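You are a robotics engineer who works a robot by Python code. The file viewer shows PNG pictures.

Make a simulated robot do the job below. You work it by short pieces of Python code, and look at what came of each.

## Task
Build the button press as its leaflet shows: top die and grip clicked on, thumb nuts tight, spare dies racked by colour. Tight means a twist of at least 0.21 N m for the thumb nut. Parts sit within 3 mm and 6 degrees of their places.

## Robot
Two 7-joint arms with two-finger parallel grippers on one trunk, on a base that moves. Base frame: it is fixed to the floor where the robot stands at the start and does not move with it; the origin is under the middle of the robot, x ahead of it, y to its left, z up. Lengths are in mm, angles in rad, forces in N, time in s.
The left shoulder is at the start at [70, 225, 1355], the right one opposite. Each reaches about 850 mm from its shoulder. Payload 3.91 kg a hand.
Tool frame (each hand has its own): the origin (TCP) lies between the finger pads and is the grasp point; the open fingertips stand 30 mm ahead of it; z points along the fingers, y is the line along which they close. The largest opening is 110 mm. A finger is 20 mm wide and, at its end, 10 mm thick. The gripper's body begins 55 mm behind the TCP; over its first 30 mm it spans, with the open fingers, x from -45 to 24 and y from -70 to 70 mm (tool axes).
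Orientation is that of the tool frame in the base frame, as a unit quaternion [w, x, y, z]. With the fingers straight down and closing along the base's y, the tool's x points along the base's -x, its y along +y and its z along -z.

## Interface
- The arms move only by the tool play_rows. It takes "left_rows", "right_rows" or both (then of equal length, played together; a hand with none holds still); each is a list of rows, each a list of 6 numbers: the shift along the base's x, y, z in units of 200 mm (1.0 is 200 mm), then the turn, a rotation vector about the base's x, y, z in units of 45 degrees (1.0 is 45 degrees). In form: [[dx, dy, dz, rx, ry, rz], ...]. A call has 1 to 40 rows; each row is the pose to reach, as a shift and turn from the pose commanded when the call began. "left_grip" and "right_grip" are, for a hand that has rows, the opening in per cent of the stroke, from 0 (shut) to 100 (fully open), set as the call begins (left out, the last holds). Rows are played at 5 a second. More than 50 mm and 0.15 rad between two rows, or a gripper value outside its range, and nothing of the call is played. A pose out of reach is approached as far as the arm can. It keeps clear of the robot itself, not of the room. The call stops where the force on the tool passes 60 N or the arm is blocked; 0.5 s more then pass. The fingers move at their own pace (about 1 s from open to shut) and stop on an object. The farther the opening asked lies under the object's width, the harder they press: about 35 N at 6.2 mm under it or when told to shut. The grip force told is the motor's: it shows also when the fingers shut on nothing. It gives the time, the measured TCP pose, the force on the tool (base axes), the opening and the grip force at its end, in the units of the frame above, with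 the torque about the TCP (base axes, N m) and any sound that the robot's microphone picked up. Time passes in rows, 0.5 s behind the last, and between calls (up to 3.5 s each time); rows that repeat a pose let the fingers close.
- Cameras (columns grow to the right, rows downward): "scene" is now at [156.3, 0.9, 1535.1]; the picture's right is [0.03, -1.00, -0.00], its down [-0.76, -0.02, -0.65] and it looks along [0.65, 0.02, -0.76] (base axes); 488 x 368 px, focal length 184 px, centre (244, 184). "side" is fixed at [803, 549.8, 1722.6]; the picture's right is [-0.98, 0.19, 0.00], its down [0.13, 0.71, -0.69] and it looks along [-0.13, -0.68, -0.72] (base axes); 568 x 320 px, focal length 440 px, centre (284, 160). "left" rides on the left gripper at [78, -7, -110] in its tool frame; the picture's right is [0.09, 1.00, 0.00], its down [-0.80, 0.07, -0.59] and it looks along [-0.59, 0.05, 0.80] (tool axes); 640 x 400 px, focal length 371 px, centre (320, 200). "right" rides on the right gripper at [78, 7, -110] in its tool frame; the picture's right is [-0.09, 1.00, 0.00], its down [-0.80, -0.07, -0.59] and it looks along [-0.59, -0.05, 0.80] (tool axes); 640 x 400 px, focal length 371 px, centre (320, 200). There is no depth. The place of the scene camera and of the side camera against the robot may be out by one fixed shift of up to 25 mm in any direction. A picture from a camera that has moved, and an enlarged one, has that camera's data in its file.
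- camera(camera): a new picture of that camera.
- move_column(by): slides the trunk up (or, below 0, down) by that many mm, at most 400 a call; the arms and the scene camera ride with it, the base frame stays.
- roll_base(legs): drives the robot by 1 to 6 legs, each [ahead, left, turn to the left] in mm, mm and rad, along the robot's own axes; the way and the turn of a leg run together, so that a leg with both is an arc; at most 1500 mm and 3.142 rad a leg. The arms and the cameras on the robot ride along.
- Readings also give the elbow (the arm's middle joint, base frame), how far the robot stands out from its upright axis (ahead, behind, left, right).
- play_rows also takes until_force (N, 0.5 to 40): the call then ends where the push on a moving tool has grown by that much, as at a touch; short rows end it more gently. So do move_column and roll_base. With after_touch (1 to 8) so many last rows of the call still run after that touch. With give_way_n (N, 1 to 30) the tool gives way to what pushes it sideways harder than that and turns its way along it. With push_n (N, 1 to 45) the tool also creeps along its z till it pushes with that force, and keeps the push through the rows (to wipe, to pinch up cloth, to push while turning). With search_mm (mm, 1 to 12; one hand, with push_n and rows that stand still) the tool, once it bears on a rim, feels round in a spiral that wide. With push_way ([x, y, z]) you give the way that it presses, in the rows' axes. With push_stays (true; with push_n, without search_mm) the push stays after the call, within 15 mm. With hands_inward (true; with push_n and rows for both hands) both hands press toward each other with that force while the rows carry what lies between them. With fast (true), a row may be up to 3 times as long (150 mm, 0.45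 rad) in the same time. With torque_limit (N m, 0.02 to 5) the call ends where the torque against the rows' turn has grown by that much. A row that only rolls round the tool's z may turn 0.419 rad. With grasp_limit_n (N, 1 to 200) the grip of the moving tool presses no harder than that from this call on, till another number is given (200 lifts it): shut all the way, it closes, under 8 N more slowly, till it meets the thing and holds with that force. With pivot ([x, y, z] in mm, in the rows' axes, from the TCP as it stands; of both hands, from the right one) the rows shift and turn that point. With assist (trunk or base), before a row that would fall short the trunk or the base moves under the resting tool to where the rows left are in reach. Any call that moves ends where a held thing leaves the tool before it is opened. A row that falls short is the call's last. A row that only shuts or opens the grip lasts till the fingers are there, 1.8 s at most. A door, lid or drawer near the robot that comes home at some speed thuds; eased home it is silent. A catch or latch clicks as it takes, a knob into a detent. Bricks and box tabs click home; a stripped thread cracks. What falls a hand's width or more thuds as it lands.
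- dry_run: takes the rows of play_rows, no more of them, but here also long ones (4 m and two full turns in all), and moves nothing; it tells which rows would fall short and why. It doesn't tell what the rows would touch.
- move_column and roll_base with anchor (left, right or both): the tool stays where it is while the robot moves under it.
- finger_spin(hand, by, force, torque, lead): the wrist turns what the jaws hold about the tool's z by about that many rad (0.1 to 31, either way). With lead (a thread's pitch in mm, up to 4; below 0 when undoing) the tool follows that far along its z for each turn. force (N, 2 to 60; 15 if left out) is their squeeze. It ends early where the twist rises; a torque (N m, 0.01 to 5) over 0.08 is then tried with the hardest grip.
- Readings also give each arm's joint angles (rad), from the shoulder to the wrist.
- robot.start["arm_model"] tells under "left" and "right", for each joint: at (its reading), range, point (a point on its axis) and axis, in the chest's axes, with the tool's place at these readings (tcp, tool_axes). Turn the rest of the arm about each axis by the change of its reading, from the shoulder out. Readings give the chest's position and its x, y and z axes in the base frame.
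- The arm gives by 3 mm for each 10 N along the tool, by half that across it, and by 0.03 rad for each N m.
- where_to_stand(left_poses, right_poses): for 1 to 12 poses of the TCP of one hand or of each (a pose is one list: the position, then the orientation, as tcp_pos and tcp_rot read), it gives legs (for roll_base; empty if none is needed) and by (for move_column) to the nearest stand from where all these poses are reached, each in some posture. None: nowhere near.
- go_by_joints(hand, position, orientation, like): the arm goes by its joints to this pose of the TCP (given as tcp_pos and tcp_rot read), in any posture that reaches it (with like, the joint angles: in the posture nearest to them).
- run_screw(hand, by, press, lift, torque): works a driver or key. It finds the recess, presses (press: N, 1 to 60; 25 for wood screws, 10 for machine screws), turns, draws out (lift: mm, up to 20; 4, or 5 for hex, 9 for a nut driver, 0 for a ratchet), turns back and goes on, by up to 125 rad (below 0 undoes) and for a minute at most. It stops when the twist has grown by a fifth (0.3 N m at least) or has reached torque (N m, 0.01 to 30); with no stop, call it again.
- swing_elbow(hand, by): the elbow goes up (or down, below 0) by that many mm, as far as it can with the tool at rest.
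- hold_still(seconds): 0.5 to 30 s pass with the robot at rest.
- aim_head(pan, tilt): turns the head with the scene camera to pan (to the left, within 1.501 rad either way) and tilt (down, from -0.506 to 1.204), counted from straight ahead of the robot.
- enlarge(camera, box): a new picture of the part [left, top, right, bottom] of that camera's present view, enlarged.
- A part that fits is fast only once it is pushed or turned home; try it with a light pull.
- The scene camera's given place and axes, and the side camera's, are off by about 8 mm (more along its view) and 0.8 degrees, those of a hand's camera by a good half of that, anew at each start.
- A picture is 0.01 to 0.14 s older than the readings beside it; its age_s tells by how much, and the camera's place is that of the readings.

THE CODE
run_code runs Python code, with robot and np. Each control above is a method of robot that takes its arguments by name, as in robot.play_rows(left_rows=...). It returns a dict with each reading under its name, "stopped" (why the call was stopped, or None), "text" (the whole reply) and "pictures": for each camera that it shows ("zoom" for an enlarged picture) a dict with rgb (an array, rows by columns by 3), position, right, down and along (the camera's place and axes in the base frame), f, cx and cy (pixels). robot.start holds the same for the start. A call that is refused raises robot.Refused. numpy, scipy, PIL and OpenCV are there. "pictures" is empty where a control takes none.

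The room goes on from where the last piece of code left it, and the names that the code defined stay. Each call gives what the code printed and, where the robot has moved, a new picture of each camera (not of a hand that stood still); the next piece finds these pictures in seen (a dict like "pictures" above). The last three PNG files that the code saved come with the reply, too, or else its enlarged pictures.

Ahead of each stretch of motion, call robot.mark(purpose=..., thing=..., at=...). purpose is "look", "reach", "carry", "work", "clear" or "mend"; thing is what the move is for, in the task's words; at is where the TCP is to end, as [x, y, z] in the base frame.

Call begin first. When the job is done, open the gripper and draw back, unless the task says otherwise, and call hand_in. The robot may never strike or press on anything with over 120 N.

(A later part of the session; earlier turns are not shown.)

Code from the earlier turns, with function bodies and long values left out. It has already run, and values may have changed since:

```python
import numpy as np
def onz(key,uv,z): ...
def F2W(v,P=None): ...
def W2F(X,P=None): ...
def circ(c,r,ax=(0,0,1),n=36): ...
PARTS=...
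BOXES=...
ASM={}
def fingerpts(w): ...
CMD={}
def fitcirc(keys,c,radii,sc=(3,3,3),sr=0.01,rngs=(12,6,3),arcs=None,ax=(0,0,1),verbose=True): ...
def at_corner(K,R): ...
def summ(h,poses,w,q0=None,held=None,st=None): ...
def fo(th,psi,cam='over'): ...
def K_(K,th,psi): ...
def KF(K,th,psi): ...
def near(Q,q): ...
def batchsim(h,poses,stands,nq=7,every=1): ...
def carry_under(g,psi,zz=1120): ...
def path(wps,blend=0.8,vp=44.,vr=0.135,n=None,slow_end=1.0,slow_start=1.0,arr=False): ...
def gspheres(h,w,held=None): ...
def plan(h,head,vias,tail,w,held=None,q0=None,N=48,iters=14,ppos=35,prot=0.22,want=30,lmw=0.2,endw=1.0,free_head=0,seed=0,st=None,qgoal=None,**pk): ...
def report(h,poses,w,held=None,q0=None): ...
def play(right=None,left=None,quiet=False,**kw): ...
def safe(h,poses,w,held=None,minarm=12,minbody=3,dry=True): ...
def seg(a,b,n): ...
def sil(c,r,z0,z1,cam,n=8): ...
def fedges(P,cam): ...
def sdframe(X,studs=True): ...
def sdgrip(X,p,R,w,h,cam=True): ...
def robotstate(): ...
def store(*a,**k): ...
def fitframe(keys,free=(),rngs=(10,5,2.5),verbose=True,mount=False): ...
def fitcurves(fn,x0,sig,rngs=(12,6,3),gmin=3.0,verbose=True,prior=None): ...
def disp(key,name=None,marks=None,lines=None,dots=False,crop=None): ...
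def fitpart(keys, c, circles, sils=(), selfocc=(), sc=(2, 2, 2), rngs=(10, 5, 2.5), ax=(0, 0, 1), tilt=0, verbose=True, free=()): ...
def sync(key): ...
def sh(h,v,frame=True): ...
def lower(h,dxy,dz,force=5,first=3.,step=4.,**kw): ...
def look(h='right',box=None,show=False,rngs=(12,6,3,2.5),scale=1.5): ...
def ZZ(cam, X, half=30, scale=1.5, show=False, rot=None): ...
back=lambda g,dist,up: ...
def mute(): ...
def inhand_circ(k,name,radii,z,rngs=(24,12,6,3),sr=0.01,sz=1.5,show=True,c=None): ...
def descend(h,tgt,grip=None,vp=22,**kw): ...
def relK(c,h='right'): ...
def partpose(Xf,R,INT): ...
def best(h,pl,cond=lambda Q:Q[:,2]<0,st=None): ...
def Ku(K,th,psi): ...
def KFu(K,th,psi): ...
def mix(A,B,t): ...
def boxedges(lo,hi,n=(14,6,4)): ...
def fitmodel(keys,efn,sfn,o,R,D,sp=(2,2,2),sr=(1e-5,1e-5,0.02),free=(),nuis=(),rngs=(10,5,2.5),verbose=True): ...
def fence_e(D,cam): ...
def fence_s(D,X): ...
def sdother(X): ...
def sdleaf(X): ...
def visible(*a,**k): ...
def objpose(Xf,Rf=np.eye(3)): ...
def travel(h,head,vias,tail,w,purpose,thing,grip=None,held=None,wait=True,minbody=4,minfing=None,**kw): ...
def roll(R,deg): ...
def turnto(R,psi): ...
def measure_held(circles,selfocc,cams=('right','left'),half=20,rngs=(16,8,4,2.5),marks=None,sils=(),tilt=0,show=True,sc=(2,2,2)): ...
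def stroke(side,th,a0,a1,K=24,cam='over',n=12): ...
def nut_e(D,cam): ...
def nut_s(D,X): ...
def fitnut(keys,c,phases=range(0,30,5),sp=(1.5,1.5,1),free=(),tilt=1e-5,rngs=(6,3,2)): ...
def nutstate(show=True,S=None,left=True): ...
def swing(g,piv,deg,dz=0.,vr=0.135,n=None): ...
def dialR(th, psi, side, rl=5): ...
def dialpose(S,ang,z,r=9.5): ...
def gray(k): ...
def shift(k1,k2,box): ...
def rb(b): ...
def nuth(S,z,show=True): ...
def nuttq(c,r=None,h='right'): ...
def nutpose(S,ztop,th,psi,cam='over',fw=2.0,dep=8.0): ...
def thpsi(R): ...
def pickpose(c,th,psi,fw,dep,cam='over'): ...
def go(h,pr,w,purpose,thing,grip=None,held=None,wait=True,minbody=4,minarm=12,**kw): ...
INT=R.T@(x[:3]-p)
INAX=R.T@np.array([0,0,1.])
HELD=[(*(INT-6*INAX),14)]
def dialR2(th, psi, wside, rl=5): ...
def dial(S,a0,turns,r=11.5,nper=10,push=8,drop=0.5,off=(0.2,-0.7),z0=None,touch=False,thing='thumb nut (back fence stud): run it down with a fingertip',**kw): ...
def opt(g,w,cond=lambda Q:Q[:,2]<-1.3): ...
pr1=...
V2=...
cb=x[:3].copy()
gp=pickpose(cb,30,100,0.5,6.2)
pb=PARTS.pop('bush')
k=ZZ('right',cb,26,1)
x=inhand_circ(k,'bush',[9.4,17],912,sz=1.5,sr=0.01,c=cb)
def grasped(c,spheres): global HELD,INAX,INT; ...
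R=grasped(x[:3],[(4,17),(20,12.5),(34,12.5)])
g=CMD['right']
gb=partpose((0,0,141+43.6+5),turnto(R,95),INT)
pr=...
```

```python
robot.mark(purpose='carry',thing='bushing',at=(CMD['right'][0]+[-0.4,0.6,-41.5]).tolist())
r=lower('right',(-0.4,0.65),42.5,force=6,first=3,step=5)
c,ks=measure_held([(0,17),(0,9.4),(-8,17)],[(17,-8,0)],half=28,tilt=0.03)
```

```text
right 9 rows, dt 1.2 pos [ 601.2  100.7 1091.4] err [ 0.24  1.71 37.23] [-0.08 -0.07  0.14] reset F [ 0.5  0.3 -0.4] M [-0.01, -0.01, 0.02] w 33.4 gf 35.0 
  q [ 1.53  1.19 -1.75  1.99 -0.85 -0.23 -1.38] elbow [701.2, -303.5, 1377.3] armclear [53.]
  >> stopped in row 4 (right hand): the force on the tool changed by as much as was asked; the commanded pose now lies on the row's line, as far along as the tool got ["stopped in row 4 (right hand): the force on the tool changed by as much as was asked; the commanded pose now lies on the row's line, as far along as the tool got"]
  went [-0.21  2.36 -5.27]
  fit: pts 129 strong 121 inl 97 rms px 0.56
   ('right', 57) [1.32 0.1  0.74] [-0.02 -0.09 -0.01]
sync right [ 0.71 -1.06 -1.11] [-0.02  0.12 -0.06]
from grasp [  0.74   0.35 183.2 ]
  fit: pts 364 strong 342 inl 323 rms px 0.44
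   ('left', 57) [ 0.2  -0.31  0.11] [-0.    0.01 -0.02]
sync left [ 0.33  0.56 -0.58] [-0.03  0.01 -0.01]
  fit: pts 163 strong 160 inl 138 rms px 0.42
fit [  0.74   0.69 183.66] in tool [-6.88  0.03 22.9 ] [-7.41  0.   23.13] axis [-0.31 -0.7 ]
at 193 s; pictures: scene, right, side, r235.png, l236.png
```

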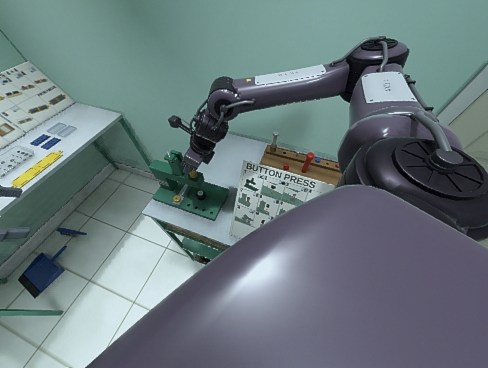

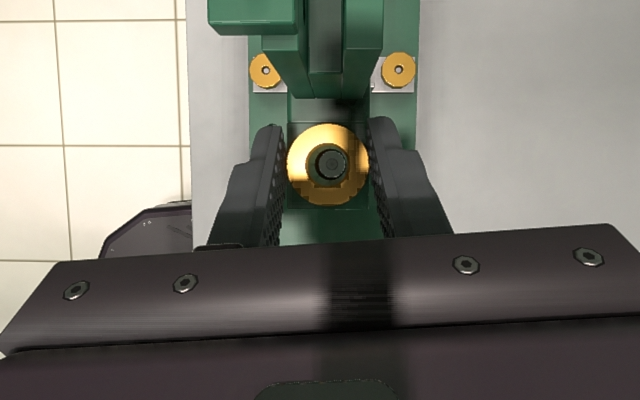

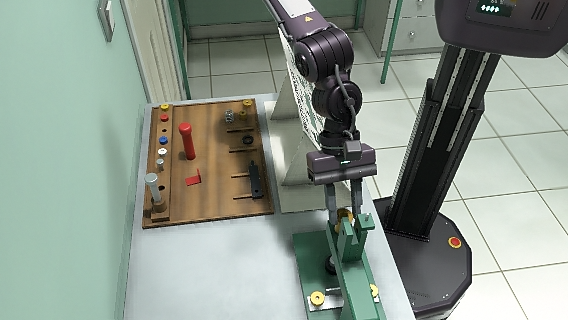

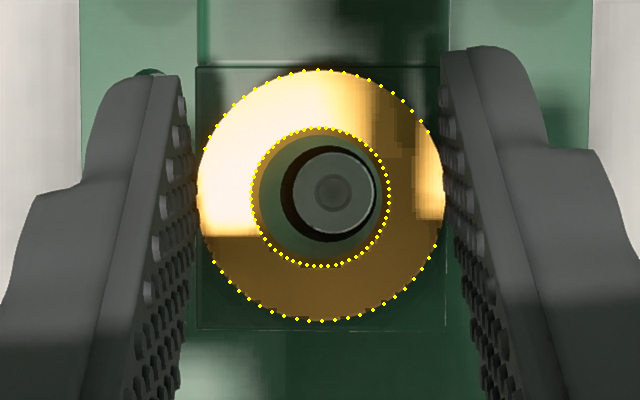

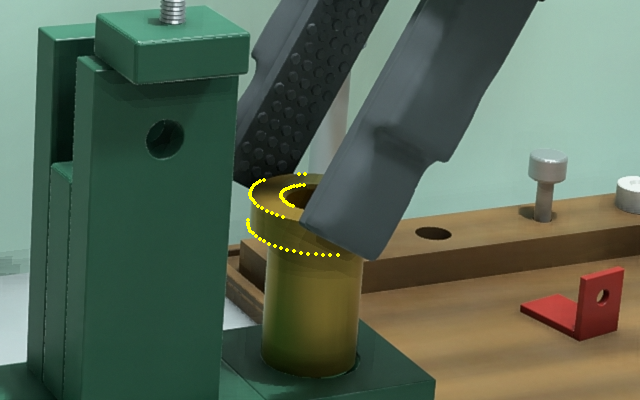

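```python
r=lower('right',(-0.85,-0.85),35.5,force=8,first=0.5,step=5)
c,ks=measure_held([(0,17),(0,9.4),(-8,17)],[(17,-8,0)],half=28,tilt=0.03)
```

```text
right 8 rows, dt 2.0 pos [ 600.4   99.8 1055.9] err [-0.64  0.98  1.11] [ 0.36 -0.09 -0.02]  F [1.8 1.6 2. ] M [0.06, 0.01, -0.02] w 33.3 gf 34.9 
  q [ 1.46  1.18 -1.78  1.95 -0.75 -0.27 -1.44] elbow [700.4, -298.5, 1366.6] armclear [43.]
  went [ -1.51   0.12 -34.39]
  fit: pts 113 strong 84 inl 78 rms px 0.5
   ('right', 58) [0.55 0.65 0.34] [-0.14  0.    0.  ]
sync right [-0.43 -0.23  1.05] [ 0.13 -0.06 -0.01]
from grasp [ -0.57  -0.57 148.88]
  fit: pts 332 strong 323 inl 297 rms px 0.42
   ('left', 58) [ 0.08 -0.13  0.  ] [ 0.01 -0.01  0.01]
sync left [-0.05 -0.62  0.77] [ 0.03 -0.    0.03]
  fit: pts 163 strong 158 inl 138 rms px 0.43
fit [ -0.53  -0.24 149.43] in tool [-6.85  0.06 22.82] [-7.41  0.   23.13] axis [-0.11 -0.7 ]
at 194 s; pictures: scene, right, side, r239.png, l240.png
```

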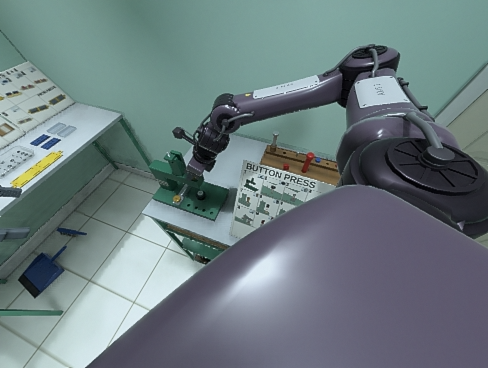

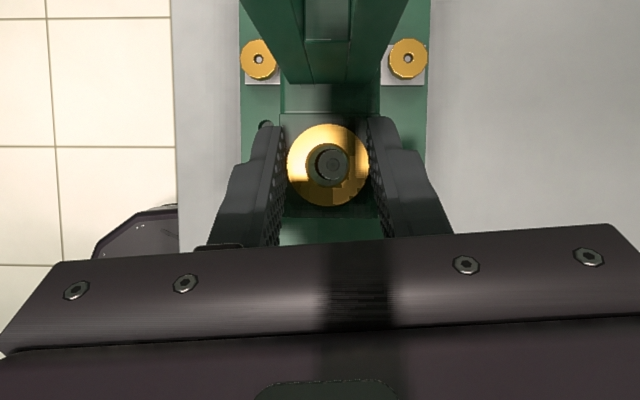

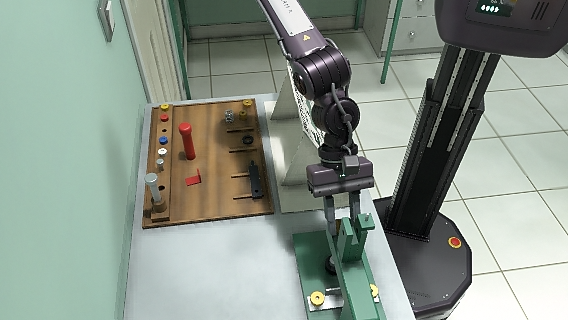

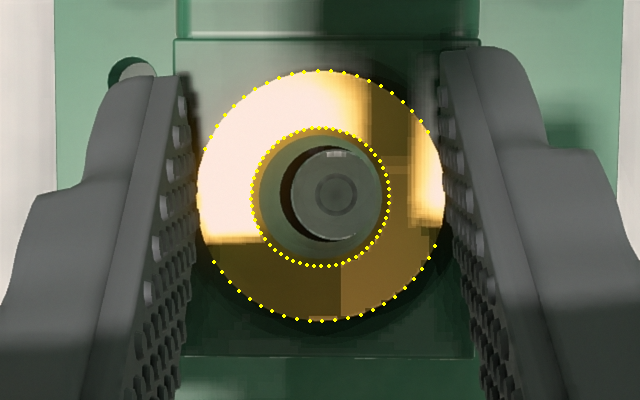

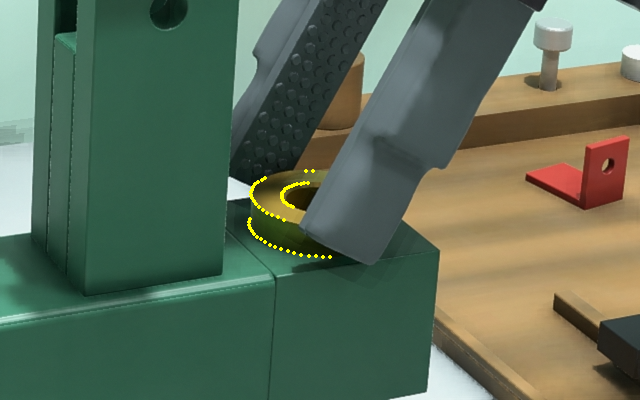

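```python
ASM['bush']=(0,0,17,141,149.2)
cs=np.array([775.2,-415.7,900.]); ps=PARTS.pop('spring')
for th in (30,):
    print('pick',th,' | '.join('%d:%s'%(psi,opt(pickpose(cs,th,psi,1,12),35)) for psi in range(70,141,10)))
PARTS['spring']=ps
kd=ZZ('side',cs-[0,0,15],30,2,show=True)
```

```text
pick 30 70:b63 f6 c57 l0.54 | 80:b65 f3 c71 l0.55 | 90:b70 f2 c78 l0.55 | 100:b70 f2 c75 l0.60 | 110:b72 f3 c75 l0.64 | 120:b76 f4 c74 l0.77 | 130:b78 f6 c76 l0.68 | 140:b78 f8 c77 l0.35
at 194 s; pictures: d241.png
```

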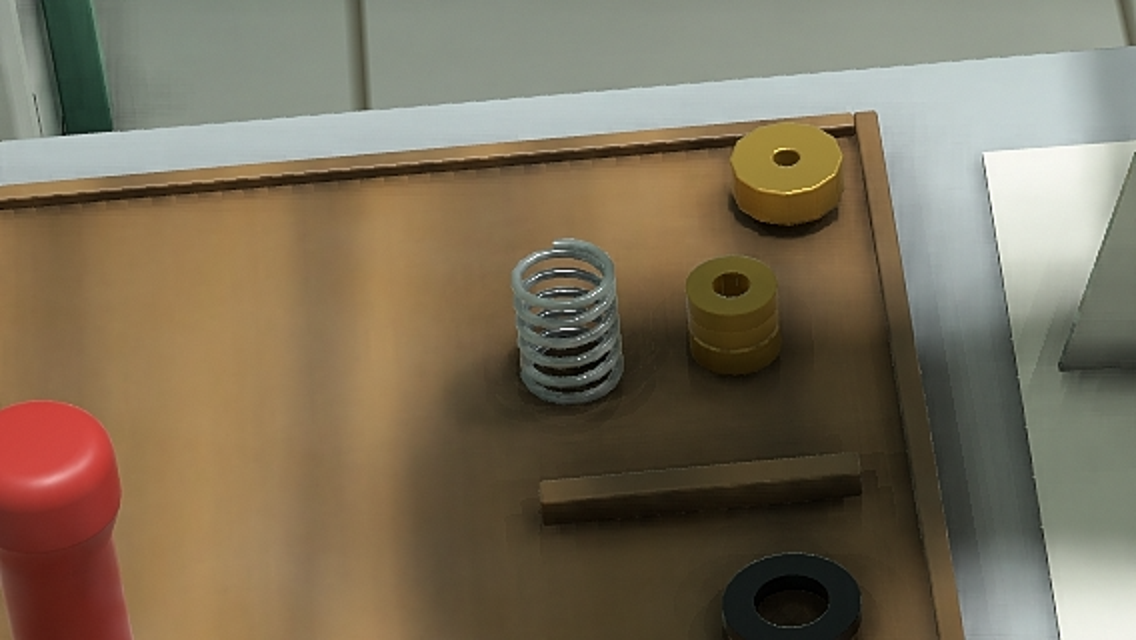

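```python
ps=PARTS.pop('spring'); gp=pickpose(cs,30,122,1,10); print(opt(gp,38)); PARTS['spring']=ps
hov=(gp[0]+[0,0,28],gp[1]); g=CMD['right']; sk=ASM.pop('bush')
head=[g,back(g,5,18)]; tail=[(hov[0]+[3,12,40],hov[1]),hov]
pr1=plan('right',head,[(np.array([660,60,1120.]),fo(28,100)),(np.array([765,-70,1090.]),fo(28,105)),(np.array([790,-260,1030.]),fo(30,115))],tail,38,iters=16,prot=0.2,lmw=0.15,slow_end=1.4,slow_start=1.6)
r=go('right',pr1,38,'reach','spring',grip=34.5); ASM['bush']=sk
k=ZZ('right',cs,26,1.5); sync(k); disp(k,lines=[circ(cs,12.4),circ(cs-[0,0,31],12.4)]); kk=ZZ('left',F2W((0,0,146)),26,1); look('left'); c=fitpart([kk],F2W((0,0,149)),[(0,17),(0,9.4),(-8,17)],selfocc=[(17,-8,0)],sc=(0.3,0.3,2)); print(W2F(c)); disp(kk,dots=True)
```

```text
b79 f6 c76 l0.73
cost 9.1 {'n': 18, 'err': 0.0, 'arm': 43, 'at': 1, 'lm': 0.32, 'j': 7, 'lat': 15, 'dq': 0.23, 'qend': array([ 0.82,  1.84, -2.15,  1.32, -0.02,  0.91, -2.65]), 'el': array([ 640., -473., 1420.])}
body[leaf,frame,parts,room] [ 40.  45.  38. 108.] fing [65.  1. 20. 49.]
right 19 rows, dt 5.1 pos [ 777.9 -422.8  948. ] err [-1.02 -0.77 -0.98] [-0.35 -0.03  0.05]  F [0.2 0.  0. ] M [-0.01, 0.01, 0.01] w 38.3 gf 0.0 
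  q [ 0.78  1.83 -2.13  1.33  0.01  0.89 -2.63] elbow [644.6, -471.9, 1421.5] armclear [77.]
  posture off plan by 0.04
sync right [-0.91 -0.9  -1.69] [-0.32 -0.05  0.06]
  fit: pts 323 strong 316 inl 302 rms px 0.43
   ('left', 59) [0.09 0.04 0.18] [ 0.01 -0.02  0.01]
sync left [ 0.65 -0.28 -0.11] [-0.01  0.02 -0.  ]
  fit: pts 152 strong 149 inl 135 rms px 0.28
[ -0.17  -0.3  149.37]
at 200 s; pictures: scene, right, side, r242.png, l243.png
```

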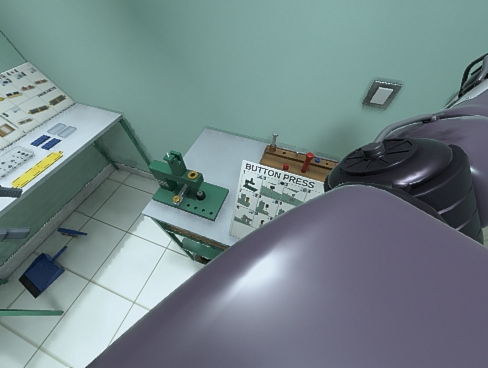

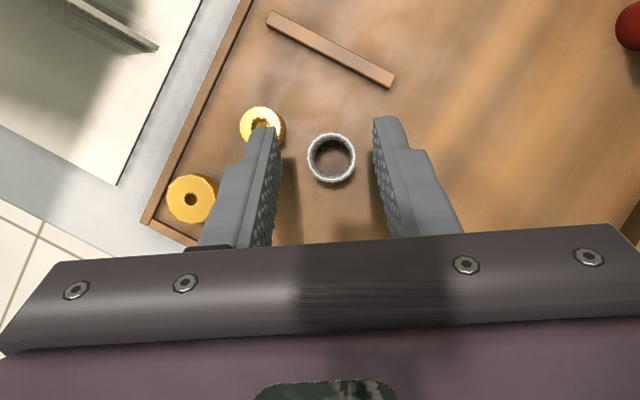

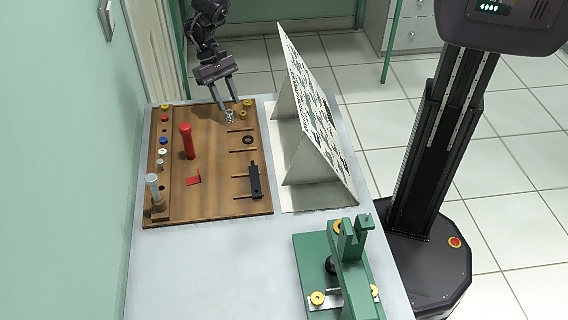

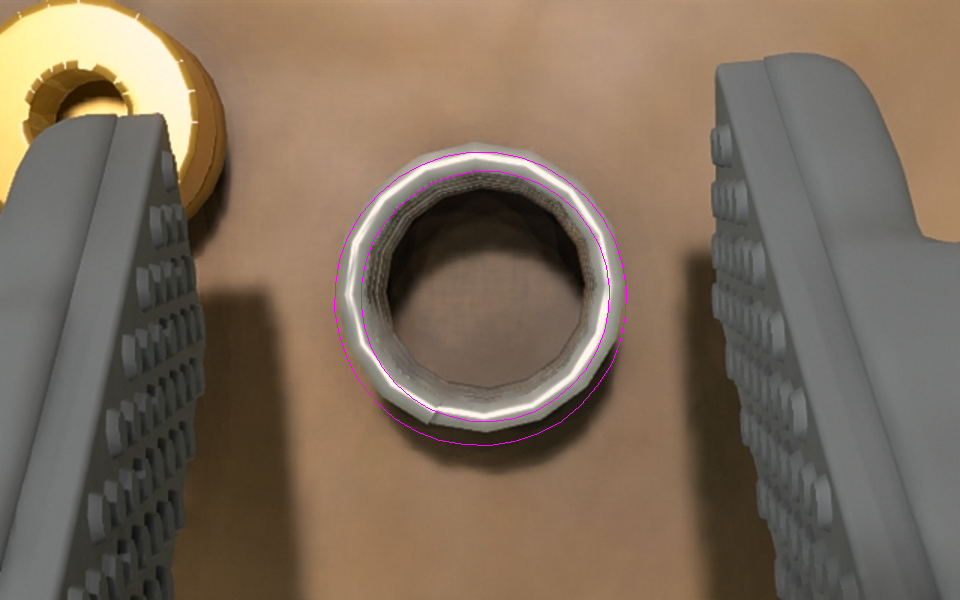

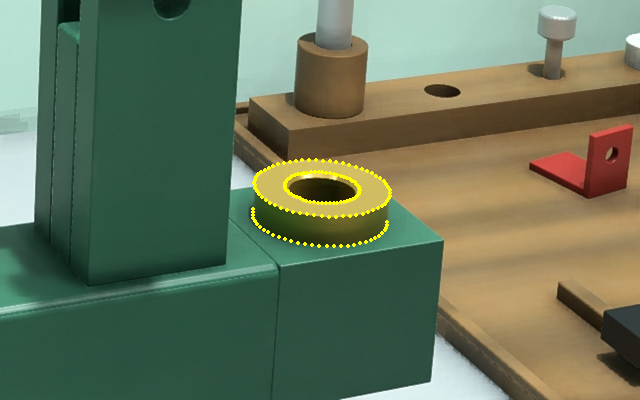

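```python
x=fitcirc(k,np.r_[onz(k,(480,288),899)[:2],899],[12.1],sc=(1,1,0.01),sr=0.5,rngs=(5,3)); print(x)
cs=np.r_[onz(k,(480,288),899)[:2],900.]; print(cs)
ps=PARTS.pop('spring'); gp=pickpose(cs,30,122,0.8,11); print(opt(gp,38))
robot.mark(purpose='reach',thing='spring',at=gp[0].tolist())
r=descend('right',gp,vp=16)
k=ZZ('right',cs,24,1.5); sync(k); disp(k,lines=[circ(cs-[0,0,1],12.15),circ(cs-[0,0,30],9.9)]); print(relK(cs)); kd=ZZ('side',cs-[0,0,15],30,1.5,show=True)
```

```text
  fit: pts 72 strong 72 inl 47 rms px 0.57
[ 775.18 -414.97  899.     11.85]
[ 774.73 -414.79  900.  ]
b77 f4 c74 l0.82
right 4 rows, dt 1.2 pos [ 778.7 -419.9  919.8] err [ 0.35  1.05 -0.18] [0.08 0.27 0.  ]  F [-1.1 -0.2 -0.3] M [0.01, 0.0, 0.0] w 38.3 gf 0.0 
  q [ 0.83  1.72 -2.29  1.24  0.22  0.89 -2.49] elbow [655.8, -455.6, 1400.0] armclear [63.]
sync right [0.19 0.9  0.42] [ 0.06  0.22 -0.02]
[-0.06 -0.63 10.57]
at 201 s; pictures: scene, right, side, r245.png, d246.png
```

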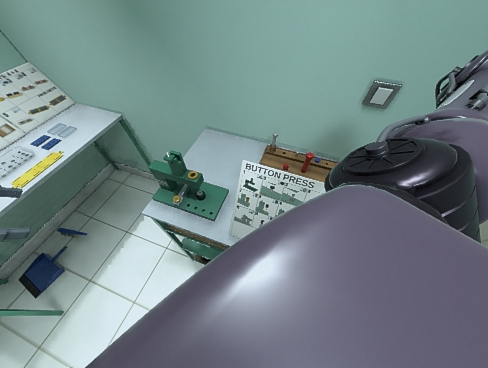

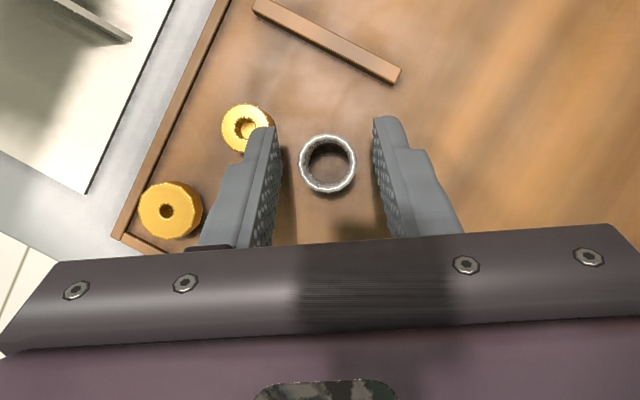

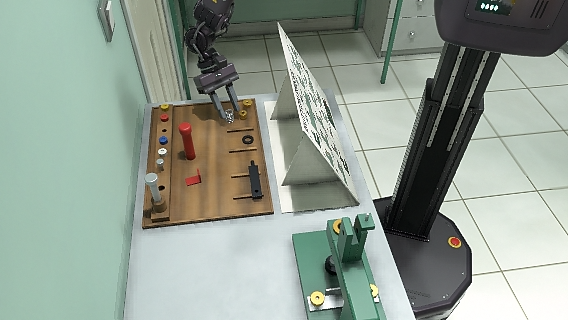

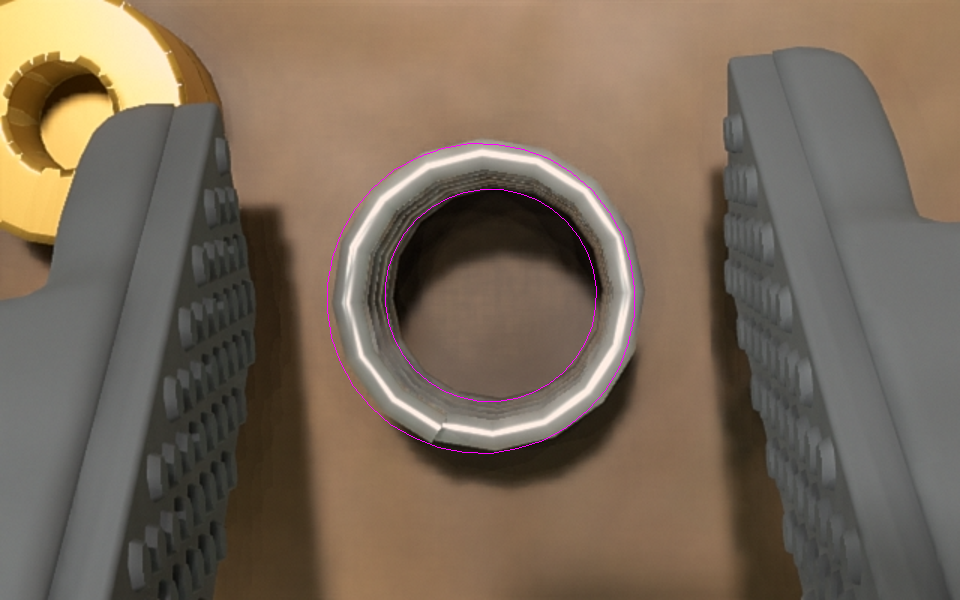

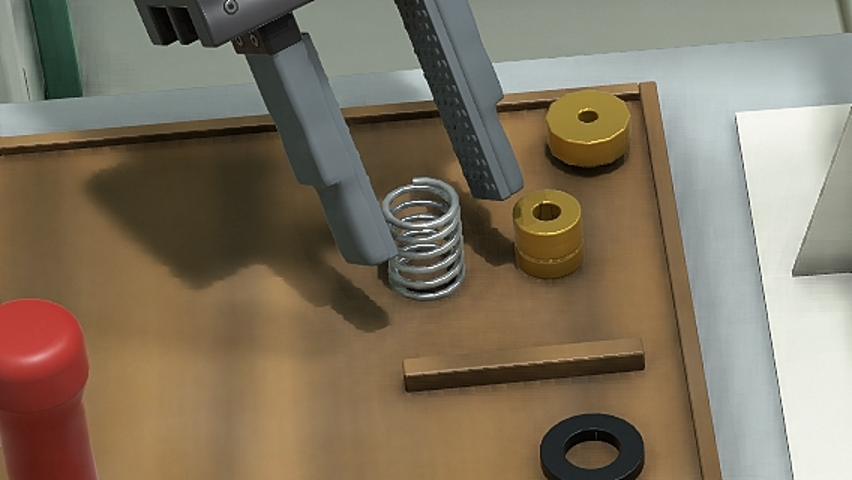

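```python
cs=np.r_[onz(k,(488,295),899)[:2],900.]; R=grasped(cs,[(8,12.4),(21,12.4)]); g=CMD['right']
gb=partpose((-0.17,-0.3,149.4+31.4+5),turnto(R,98),INT)
pr=plan('right',[g,(g[0]+[0,0,40],g[1])],[(np.array([790,-230,1020.]),fo(30,112)),(np.array([760,-40,1080.]),fo(30,105)),(np.array([670,70,1120.]),fo(30,100))],[(gb[0]+[8,-4,14],gb[1]),gb],25,HELD,iters=14,ppos=25,prot=0.15,lmw=0.15,slow_end=1.6,slow_start=1.6)
r=go('right',pr,25,'carry','spring',grip=0,held=HELD)
k=look(); look('left'); p,R=CMD['right']; c0=p+R@INT; print(W2F(c0))
kr=ZZ('right',c0,24,1.5); disp(kr,lines=[circ(c0-[0,0,1],12.15),circ(c0-[0,0,30],9.9),circ(F2W((-0.17,-0.3,149.4)),17),circ(F2W((-0.17,-0.3,149.4)),9.4)])
kk=ZZ('left',c0-[0,0,20],28,1.5); disp(kk,lines=[circ(c0-[0,0,1],12.15),circ(c0-[0,0,30.4],12.15)])
```

```text
INT [-4.46  0.   20.99]
cost 8.6 {'n': 17, 'err': 0.0, 'arm': 45, 'at': 16, 'lm': 0.36, 'j': 3, 'lat': 0, 'dq': 0.23, 'qend': array([ 1.17,  1.2 , -1.33,  1.95, -0.96, -0.23, -1.51]), 'el': array([ 695., -309., 1341.])}
body[leaf,frame,parts,room] [34. 58. 68. 79.] fing [61. 15.  8. 21.] held [65.  3. 17. -2.]
right 18 rows, dt 4.5 pos [ 601.7   96.2 1091.3] err [ 0.23 -1.4   1.74] [-0.05 -0.19 -0.23]  F [-0.7  0.6 -0.2] M [-0.02, 0.01, -0.02] w 23.9 gf 35.2 
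  q [ 1.16  1.2  -1.32  1.97 -0.97 -0.26 -1.5 ] elbow [693.8, -310.8, 1341.8] armclear [47.]
  posture off plan by 0.02
  fit: pts 97 strong 90 inl 79 rms px 0.47
   ('right', 61) [ 0.26 -1.4   0.38] [-0.03 -0.02 -0.  ]
sync right [ 0.08 -0.36  0.86] [-0.16 -0.18 -0.21]
  fit: pts 323 strong 313 inl 302 rms px 0.44
   ('left', 61) [ 0.34 -0.22 -0.02] [-0.02  0.01 -0.02]
sync left [-0.63  0.54 -0.17] [ 0.01  0.02 -0.03]
[  0.05  -0.85 186.81]
at 205 s; pictures: scene, right, side, r249.png, l250.png
```

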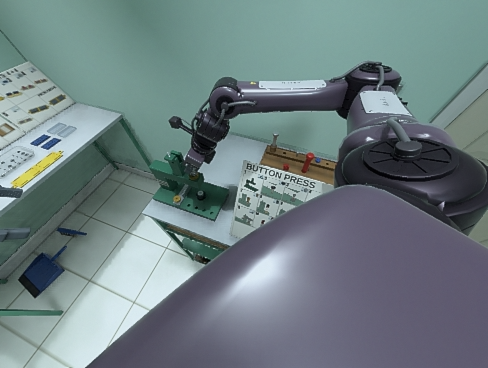

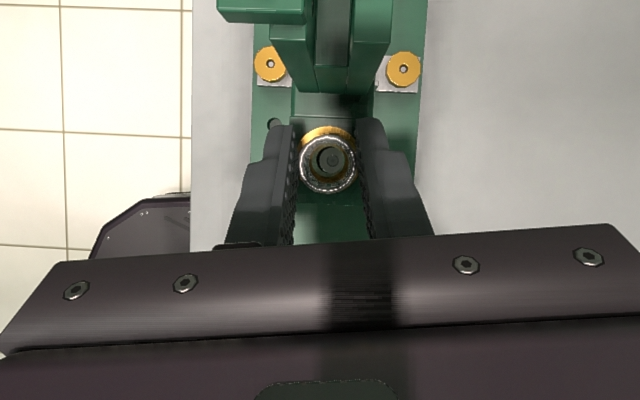

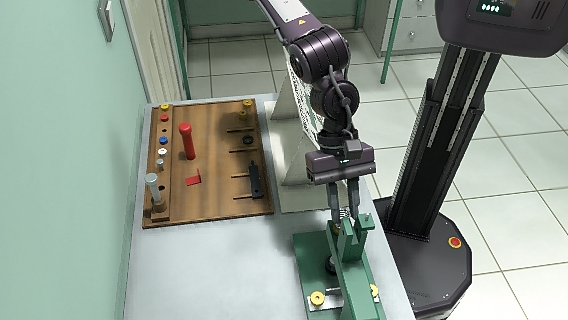

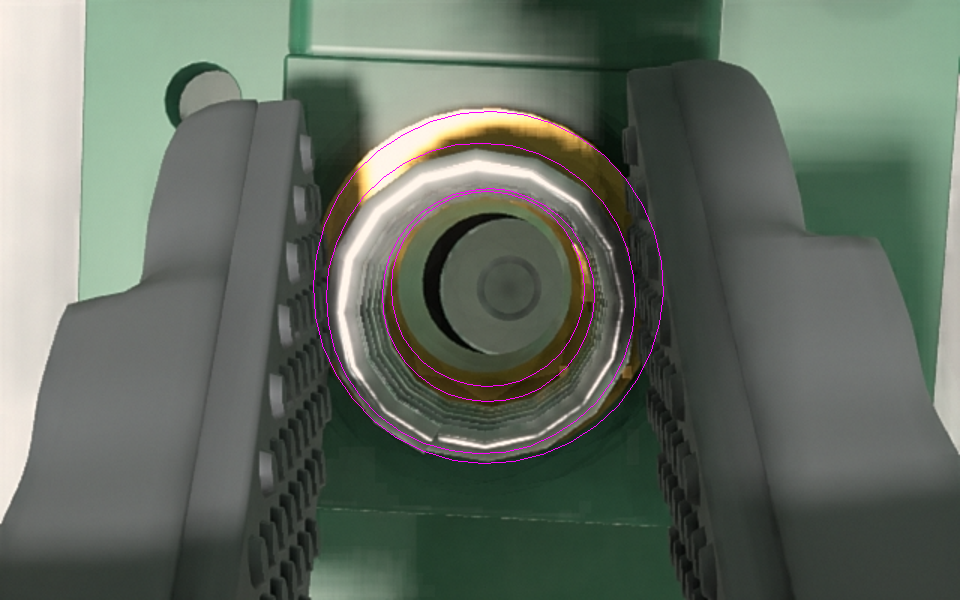

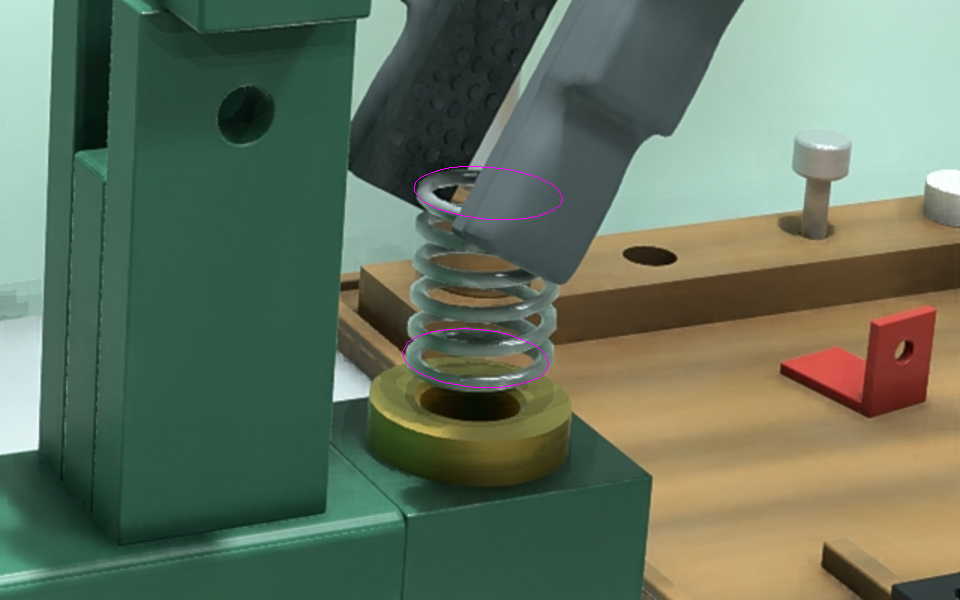

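```python
robot.mark(purpose='carry',thing='spring',at=(CMD['right'][0]+[-0.2,1.1,-6.2]).tolist())
r=lower('right',(-0.2,1.1),7.0,force=3,first=2,step=2.5)
k=look(); look('left'); p,R=CMD['right']; c0=p+R@INT; print(W2F(c0))
kr=ZZ('right',c0,24,1.2); disp(kr,lines=[circ(F2W((-0.17,-0.3,179.8)),12.15),circ(F2W((-0.17,-0.3,149.4)),17),circ(F2W((-0.17,-0.3,149.4)),9.4)])
kk=ZZ('left',c0-[0,0,20],28,1.2); disp(kk,lines=[circ(F2W((-0.17,-0.3,179.8)),12.15),circ(F2W((-0.17,-0.3,150.4)),12.15)])
```

```text
right 3 rows, dt 1.4 pos [ 602.    98.6 1087.3] err [0.6  0.39 3.7 ] [0.11 0.18 0.05] reset F [-0.7  0.  -0.5] M [0.01, 0.02, 0.02] w 23.9 gf 35.6 
  q [ 1.16  1.2  -1.32  1.96 -0.96 -0.26 -1.51] elbow [693.9, -309.7, 1341.3] armclear [47.]
  >> stopped in row 3 (right hand): the force on the tool changed by as much as was asked; the commanded pose now lies on the row's line, as far along as the tool got ["stopped in row 3 (right hand): the force on the tool changed by as much as was asked; the commanded pose now lies on the row's line, as far along as the tool got"]
  went [ 0.38  1.51 -3.3 ]
  fit: pts 98 strong 92 inl 86 rms px 0.5
   ('right', 62) [0.14 0.48 0.88] [-0.1   0.01  0.02]
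sync right [ 0.07 -0.71 -1.56] [-0.15 -0.08  0.01]
  fit: pts 323 strong 312 inl 307 rms px 0.45
   ('left', 62) [ 0.25 -0.02 -0.  ] [-0.04  0.01 -0.01]
sync left [0.14 0.07 0.02] [-0.01 -0.01 -0.01]
[  0.48  -0.07 181.95]
at 207 s; pictures: scene, right, side, r253.png, l254.png
```

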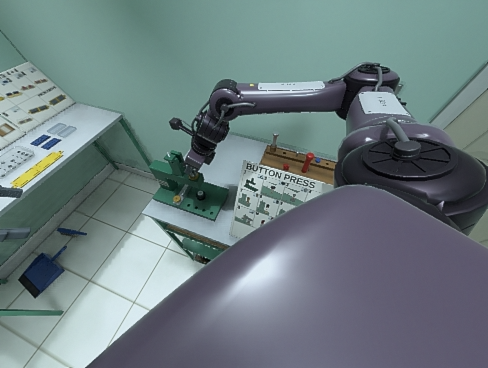

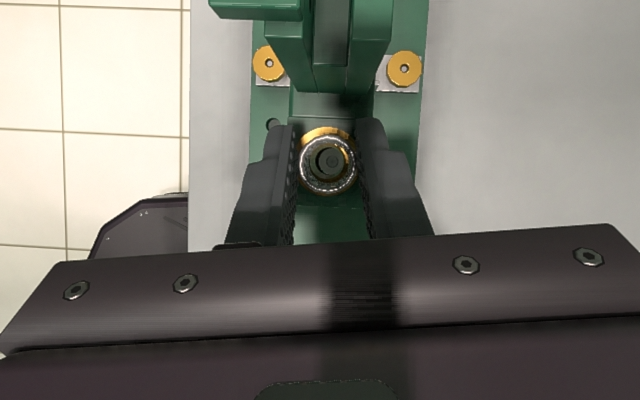

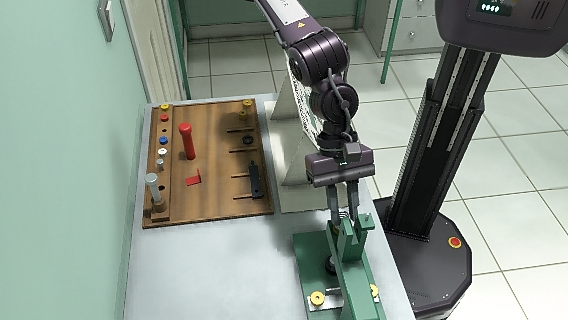

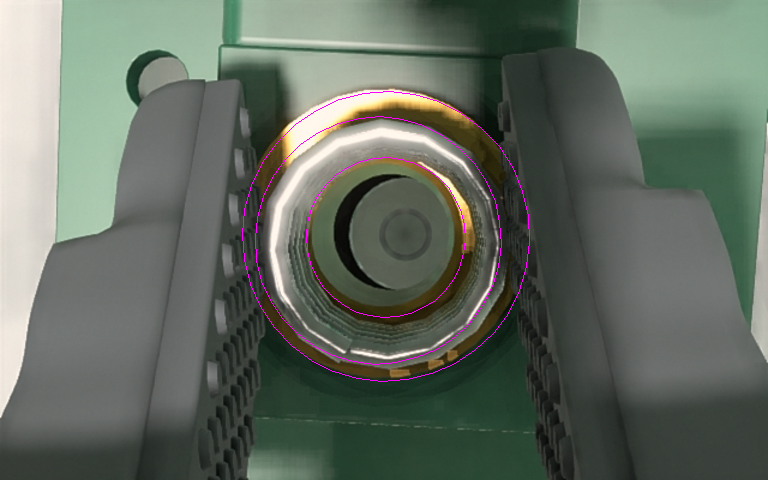

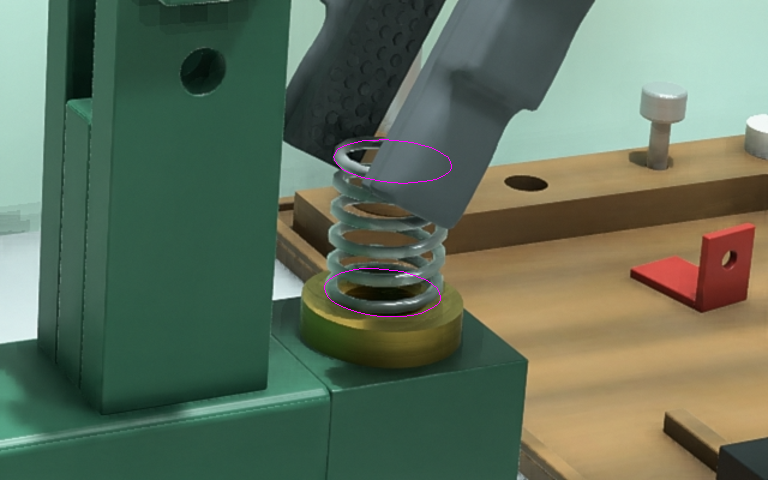

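```python
r=play(right=[sh('right',(-0.5,0.35,-1.2))])
k=look(); p,R=CMD['right']; c0=p+R@INT; print(W2F(c0))
kr=ZZ('right',c0,24,1.2); disp(kr,lines=[circ(F2W((-0.17,-0.3,179.8)),12.15),circ(F2W((-0.17,-0.3,149.4)),17),circ(F2W((-0.17,-0.3,149.4)),9.4)])
kk=ZZ('left',c0-[0,0,20],28,1.2); disp(kk,lines=[circ(F2W((-0.17,-0.3,179.8)),12.15),circ(F2W((-0.17,-0.3,150.4)),12.15)])
cr=np.array([733.5,-323.1,873.4]); pr_=PARTS.pop('ring')
for th in (20,25,30):
    print('pick',th,' | '.join('%d:%s'%(psi,opt(pickpose(cr,th,psi,0.5,4.0),41)) for psi in range(80,141,10)))
PARTS['ring']=pr_
```

```text
right 1 rows, dt 0.3 pos [ 600.6   98.7 1086.8] err [-0.98  0.44  2.26] [ 0.16 -0.07 -0.05]  F [-0.4 -0.7  1.1] M [0.04, -0.08, -0.01] w 23.9 gf 34.8 
  q [ 1.16  1.19 -1.32  1.96 -0.96 -0.26 -1.51] elbow [696.6, -308.4, 1336.5] armclear [46.]
  fit: pts 101 strong 96 inl 83 rms px 0.4
   ('right', 63) [1.43 0.4  0.31] [-0.1  -0.02  0.  ]
sync right [ 0.09 -0.4   0.81] [-0.01 -0.02 -0.08]
[  0.01  -0.06 181.79]
pick 20 80:b33 f1 c34 l0.26 | 90:b34 f1 c45 l0.31 | 100:b40 f1 c55 l0.39 | 110:b44 f1 c66 l0.49 | 120:b47 f1 c73 l0.55 | 130:b47 f1 c80 l0.35 | 140:b54 f0 c79 l0.15
pick 25 80:b28 f1 c25 l0.79 | 90:b32 f1 c39 l0.79 | 100:b40 f1 c51 l0.42 | 110:b44 f1 c65 l0.55 | 120:b46 f1 c77 l0.55 | 130:b53 f1 c77 l0.35 | 140:b52 f1 c79 l0.15
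pick 30 80:b25 f1 c20 l0.81 | 90:b31 f1 c34 l0.83 | 100:b40 f1 c50 l0.84 | 110:b40 f1 c65 l0.51 | 120:b42 f1 c78 l0.62 | 130:b47 f1 c79 l0.42 | 140:b47 f1 c77 l0.15
at 207 s; pictures: scene, side, r256.png, l257.png
```

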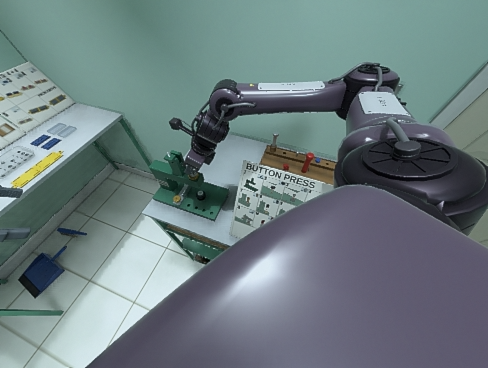

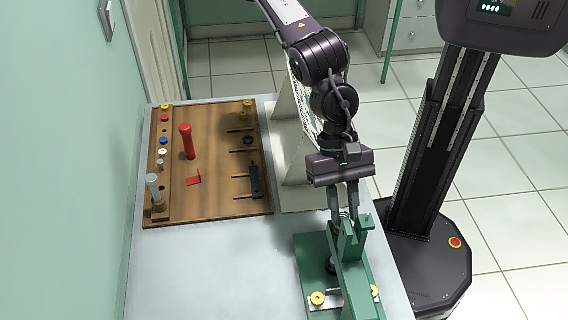

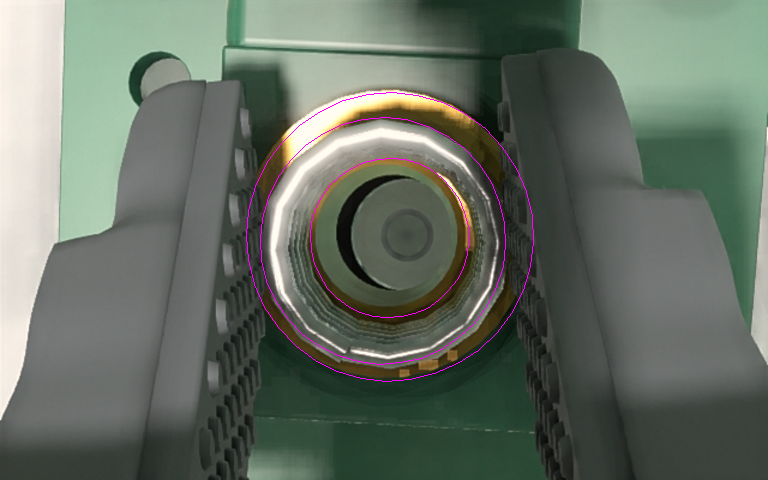

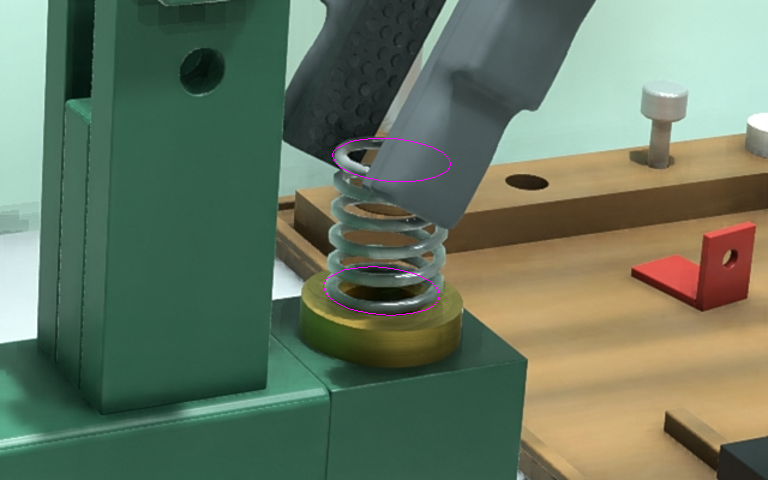

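```python
gp=pickpose(cr,25,120,0.5,4.3); hov=(gp[0]+[0,0,25],gp[1]); g=CMD['right']
head=[g,back(g,6,20)]; tail=[(hov[0]+[5,12,40],hov[1]),hov]
pr1=plan('right',head,[(np.array([660,60,1135.]),fo(28,100)),(np.array([765,-70,1090.]),fo(28,105)),(np.array([765,-220,1010.]),fo(27,115))],tail,41,iters=16,prot=0.2,lmw=0.15,slow_end=1.4,slow_start=1.6)
r=go('right',pr1,41,'reach','ring',grip=37.3); ASM['spring']=(0,0,12.4,149,181.5)
k=ZZ('right',cr,40,1.3); sync(k); x=inhand_circ(k,'ring',[8.7,15.7],873.4,sz=0.01,sr=0.5,c=cr)
look('left'); kk=ZZ('left',F2W((0,0,165)),28,1.2); disp(kk,lines=[circ(F2W((-0.17,-0.3,180.3)),12.15),circ(F2W((-0.17,-0.3,151)),12.15)])
```

```text
cost 7.3 {'n': 15, 'err': 0.0, 'arm': 49, 'at': 0, 'lm': 0.26, 'j': 5, 'lat': 3, 'dq': 0.19, 'qend': array([ 0.87,  1.85, -2.  ,  1.62, -0.26,  0.52, -2.64]), 'el': array([ 639., -475., 1421.])}
body[leaf,frame,parts,room] [29. 56. 72. 90.] fing [43. 15. 21. 26.]
right 16 rows, dt 4.0 pos [ 736.1 -324.9  925.6] err [0.64 1.82 0.08] [0.37 0.01 0.3 ]  F [-0.5 -0.3 -0.1] M [0.0, 0.0, 0.03] w 41.0 gf 0.0 
  q [ 0.87  1.85 -2.01  1.63 -0.23  0.52 -2.64] elbow [639.1, -477.3, 1421.7] armclear [73.]
  posture off plan by 0.03
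sync right [ 0.54  0.6  -0.77] [ 0.33 -0.01  0.2 ]
  fit: pts 144 strong 140 inl 110 rms px 0.54
ring [ 733.51 -321.79  873.4     8.43   15.86] moved by [ 0.33 -0.36]
  fit: pts 322 strong 315 inl 309 rms px 0.42
   ('left', 64) [-0.06  0.15  0.14] [-0.03 -0.02  0.01]
sync left [ 0.37 -0.27  0.51] [0.02 0.   0.01]
at 211 s; pictures: scene, right, side, r258.png, l260.png
```

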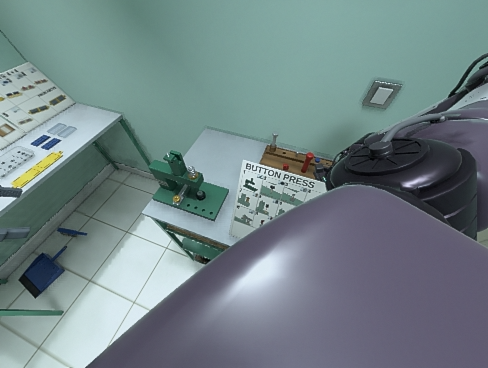

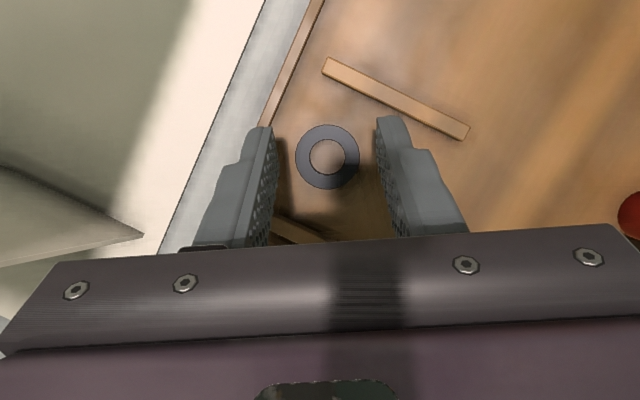

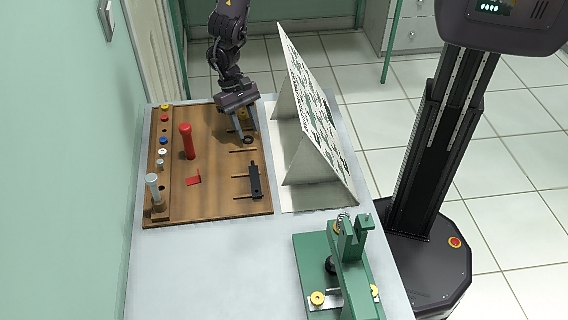

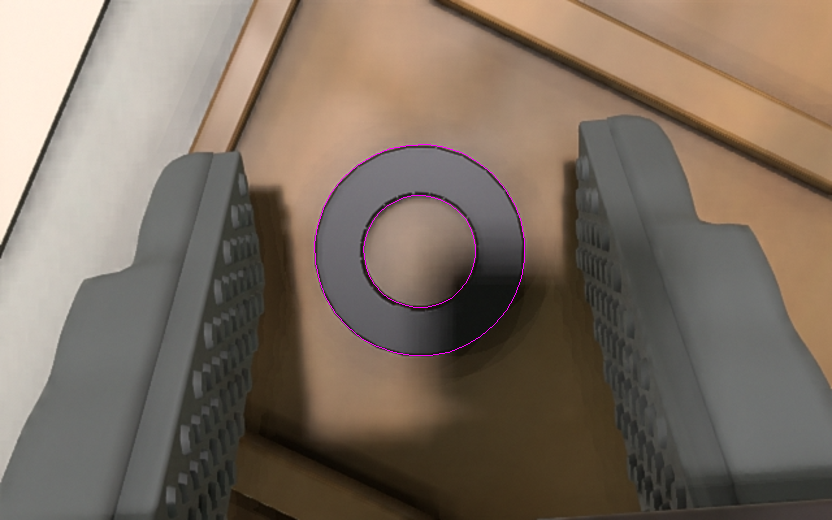

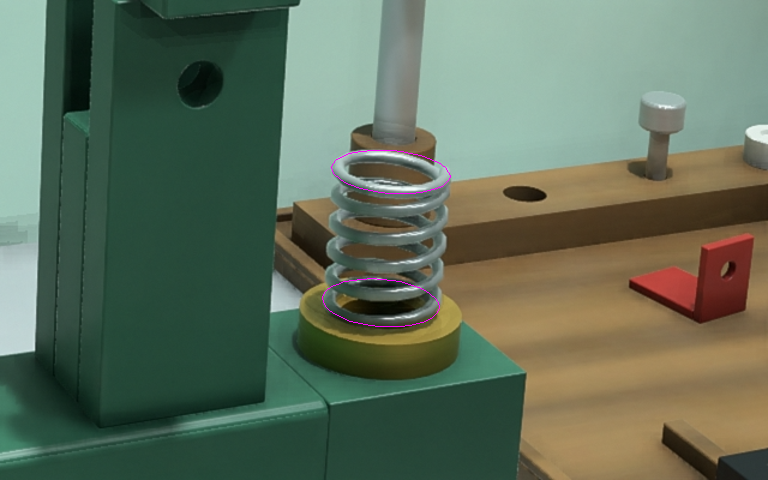

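```python
for zr in (872,876):
    print([onz(k,uv,zr).round(1) for uv in((297,0),(236,150),(258,0),(192,150))])
cr=x[:3].copy()
for psi in (110,120):
    gp=pickpose(cr,25,psi,0.5,4.5); P=fingerpts(41)@gp[1].T+gp[0]; P=P[P[:,2]<878]; print(psi,P[P[:,0].argmin()], P[:,0].min())
kd=ZZ('side',np.array([705,-300,872.]),30,1.5,show=True)
```

```text
[array([ 702.1, -295.6,  872. ]), array([ 702.1, -319.2,  872. ]), array([ 696.9, -297.9,  872. ]), array([ 696. , -321.9,  872. ])]
[array([ 702.7, -295.9,  876. ]), array([ 702.7, -318.9,  876. ]), array([ 697.6, -298.2,  876. ]), array([ 696.8, -321.6,  876. ])]
110 [ 699.   -314.72  877.35] 698.9952095787071
120 [ 698.29 -320.82  877.35] 698.2916385638772
at 211 s; pictures: d261.png
```

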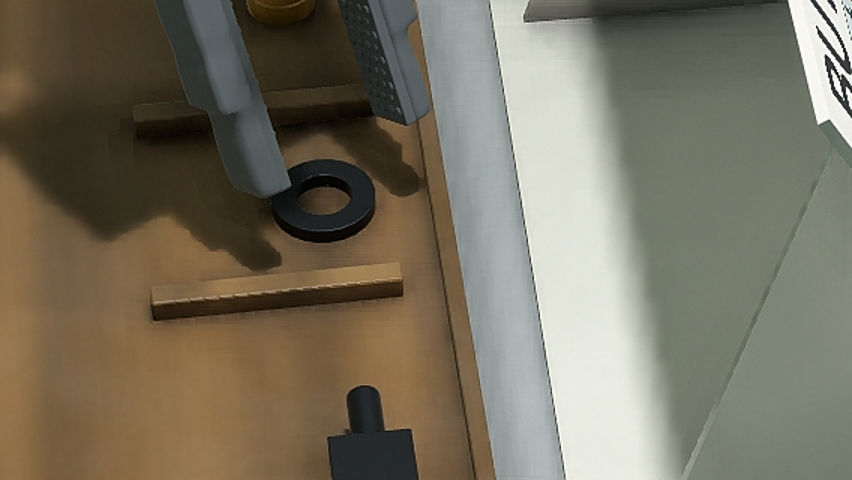

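```python
BOXES['rimL']=[np.array([696.,-495,863.]),np.array([702.4,-90,875.])]
pr_=PARTS.pop('ring'); gp=pickpose(cr,30,118,0.5,4.7); print(opt(gp,37.5))
robot.mark(purpose='reach',thing='ring',at=gp[0].tolist())
r=descend('right',gp,grip=34,vp=12)
k=ZZ('right',cr,26,1.2); sync(k); PARTS['ring']=pr_; x=inhand_circ(k,'ring',[8.43,15.86],873.4,sz=1.5,sr=0.01,c=cr); PARTS.pop('ring'); print('relK',relK(x[:3]))
kd=ZZ('side',cr,30,1.5,show=True)
```

```text
b41 f0 c76 l0.68
right 4 rows, dt 1.1 pos [ 737.1 -326.8  899.1] err [ 0.55  1.11 -0.58] [-0.12  0.04  0.15]  F [ 0.  -0.4  0.7] M [-0.01, 0.01, -0.01] w 38.0 gf 0.0 
  q [ 0.89  1.75 -2.16  1.52 -0.01  0.61 -2.52] elbow [651.8, -459.7, 1397.8] armclear [62.]
sync right [-0.03  0.3  -0.12] [-0.09 -0.02  0.11]
  fit: pts 144 strong 144 inl 120 rms px 0.58
ring [ 733.79 -322.37  872.65    8.43   15.86] moved by [ 0.61 -0.94]
relK [-0.45 -0.18  4.13]
at 212 s; pictures: scene, right, side, r262.png, d263.png
```

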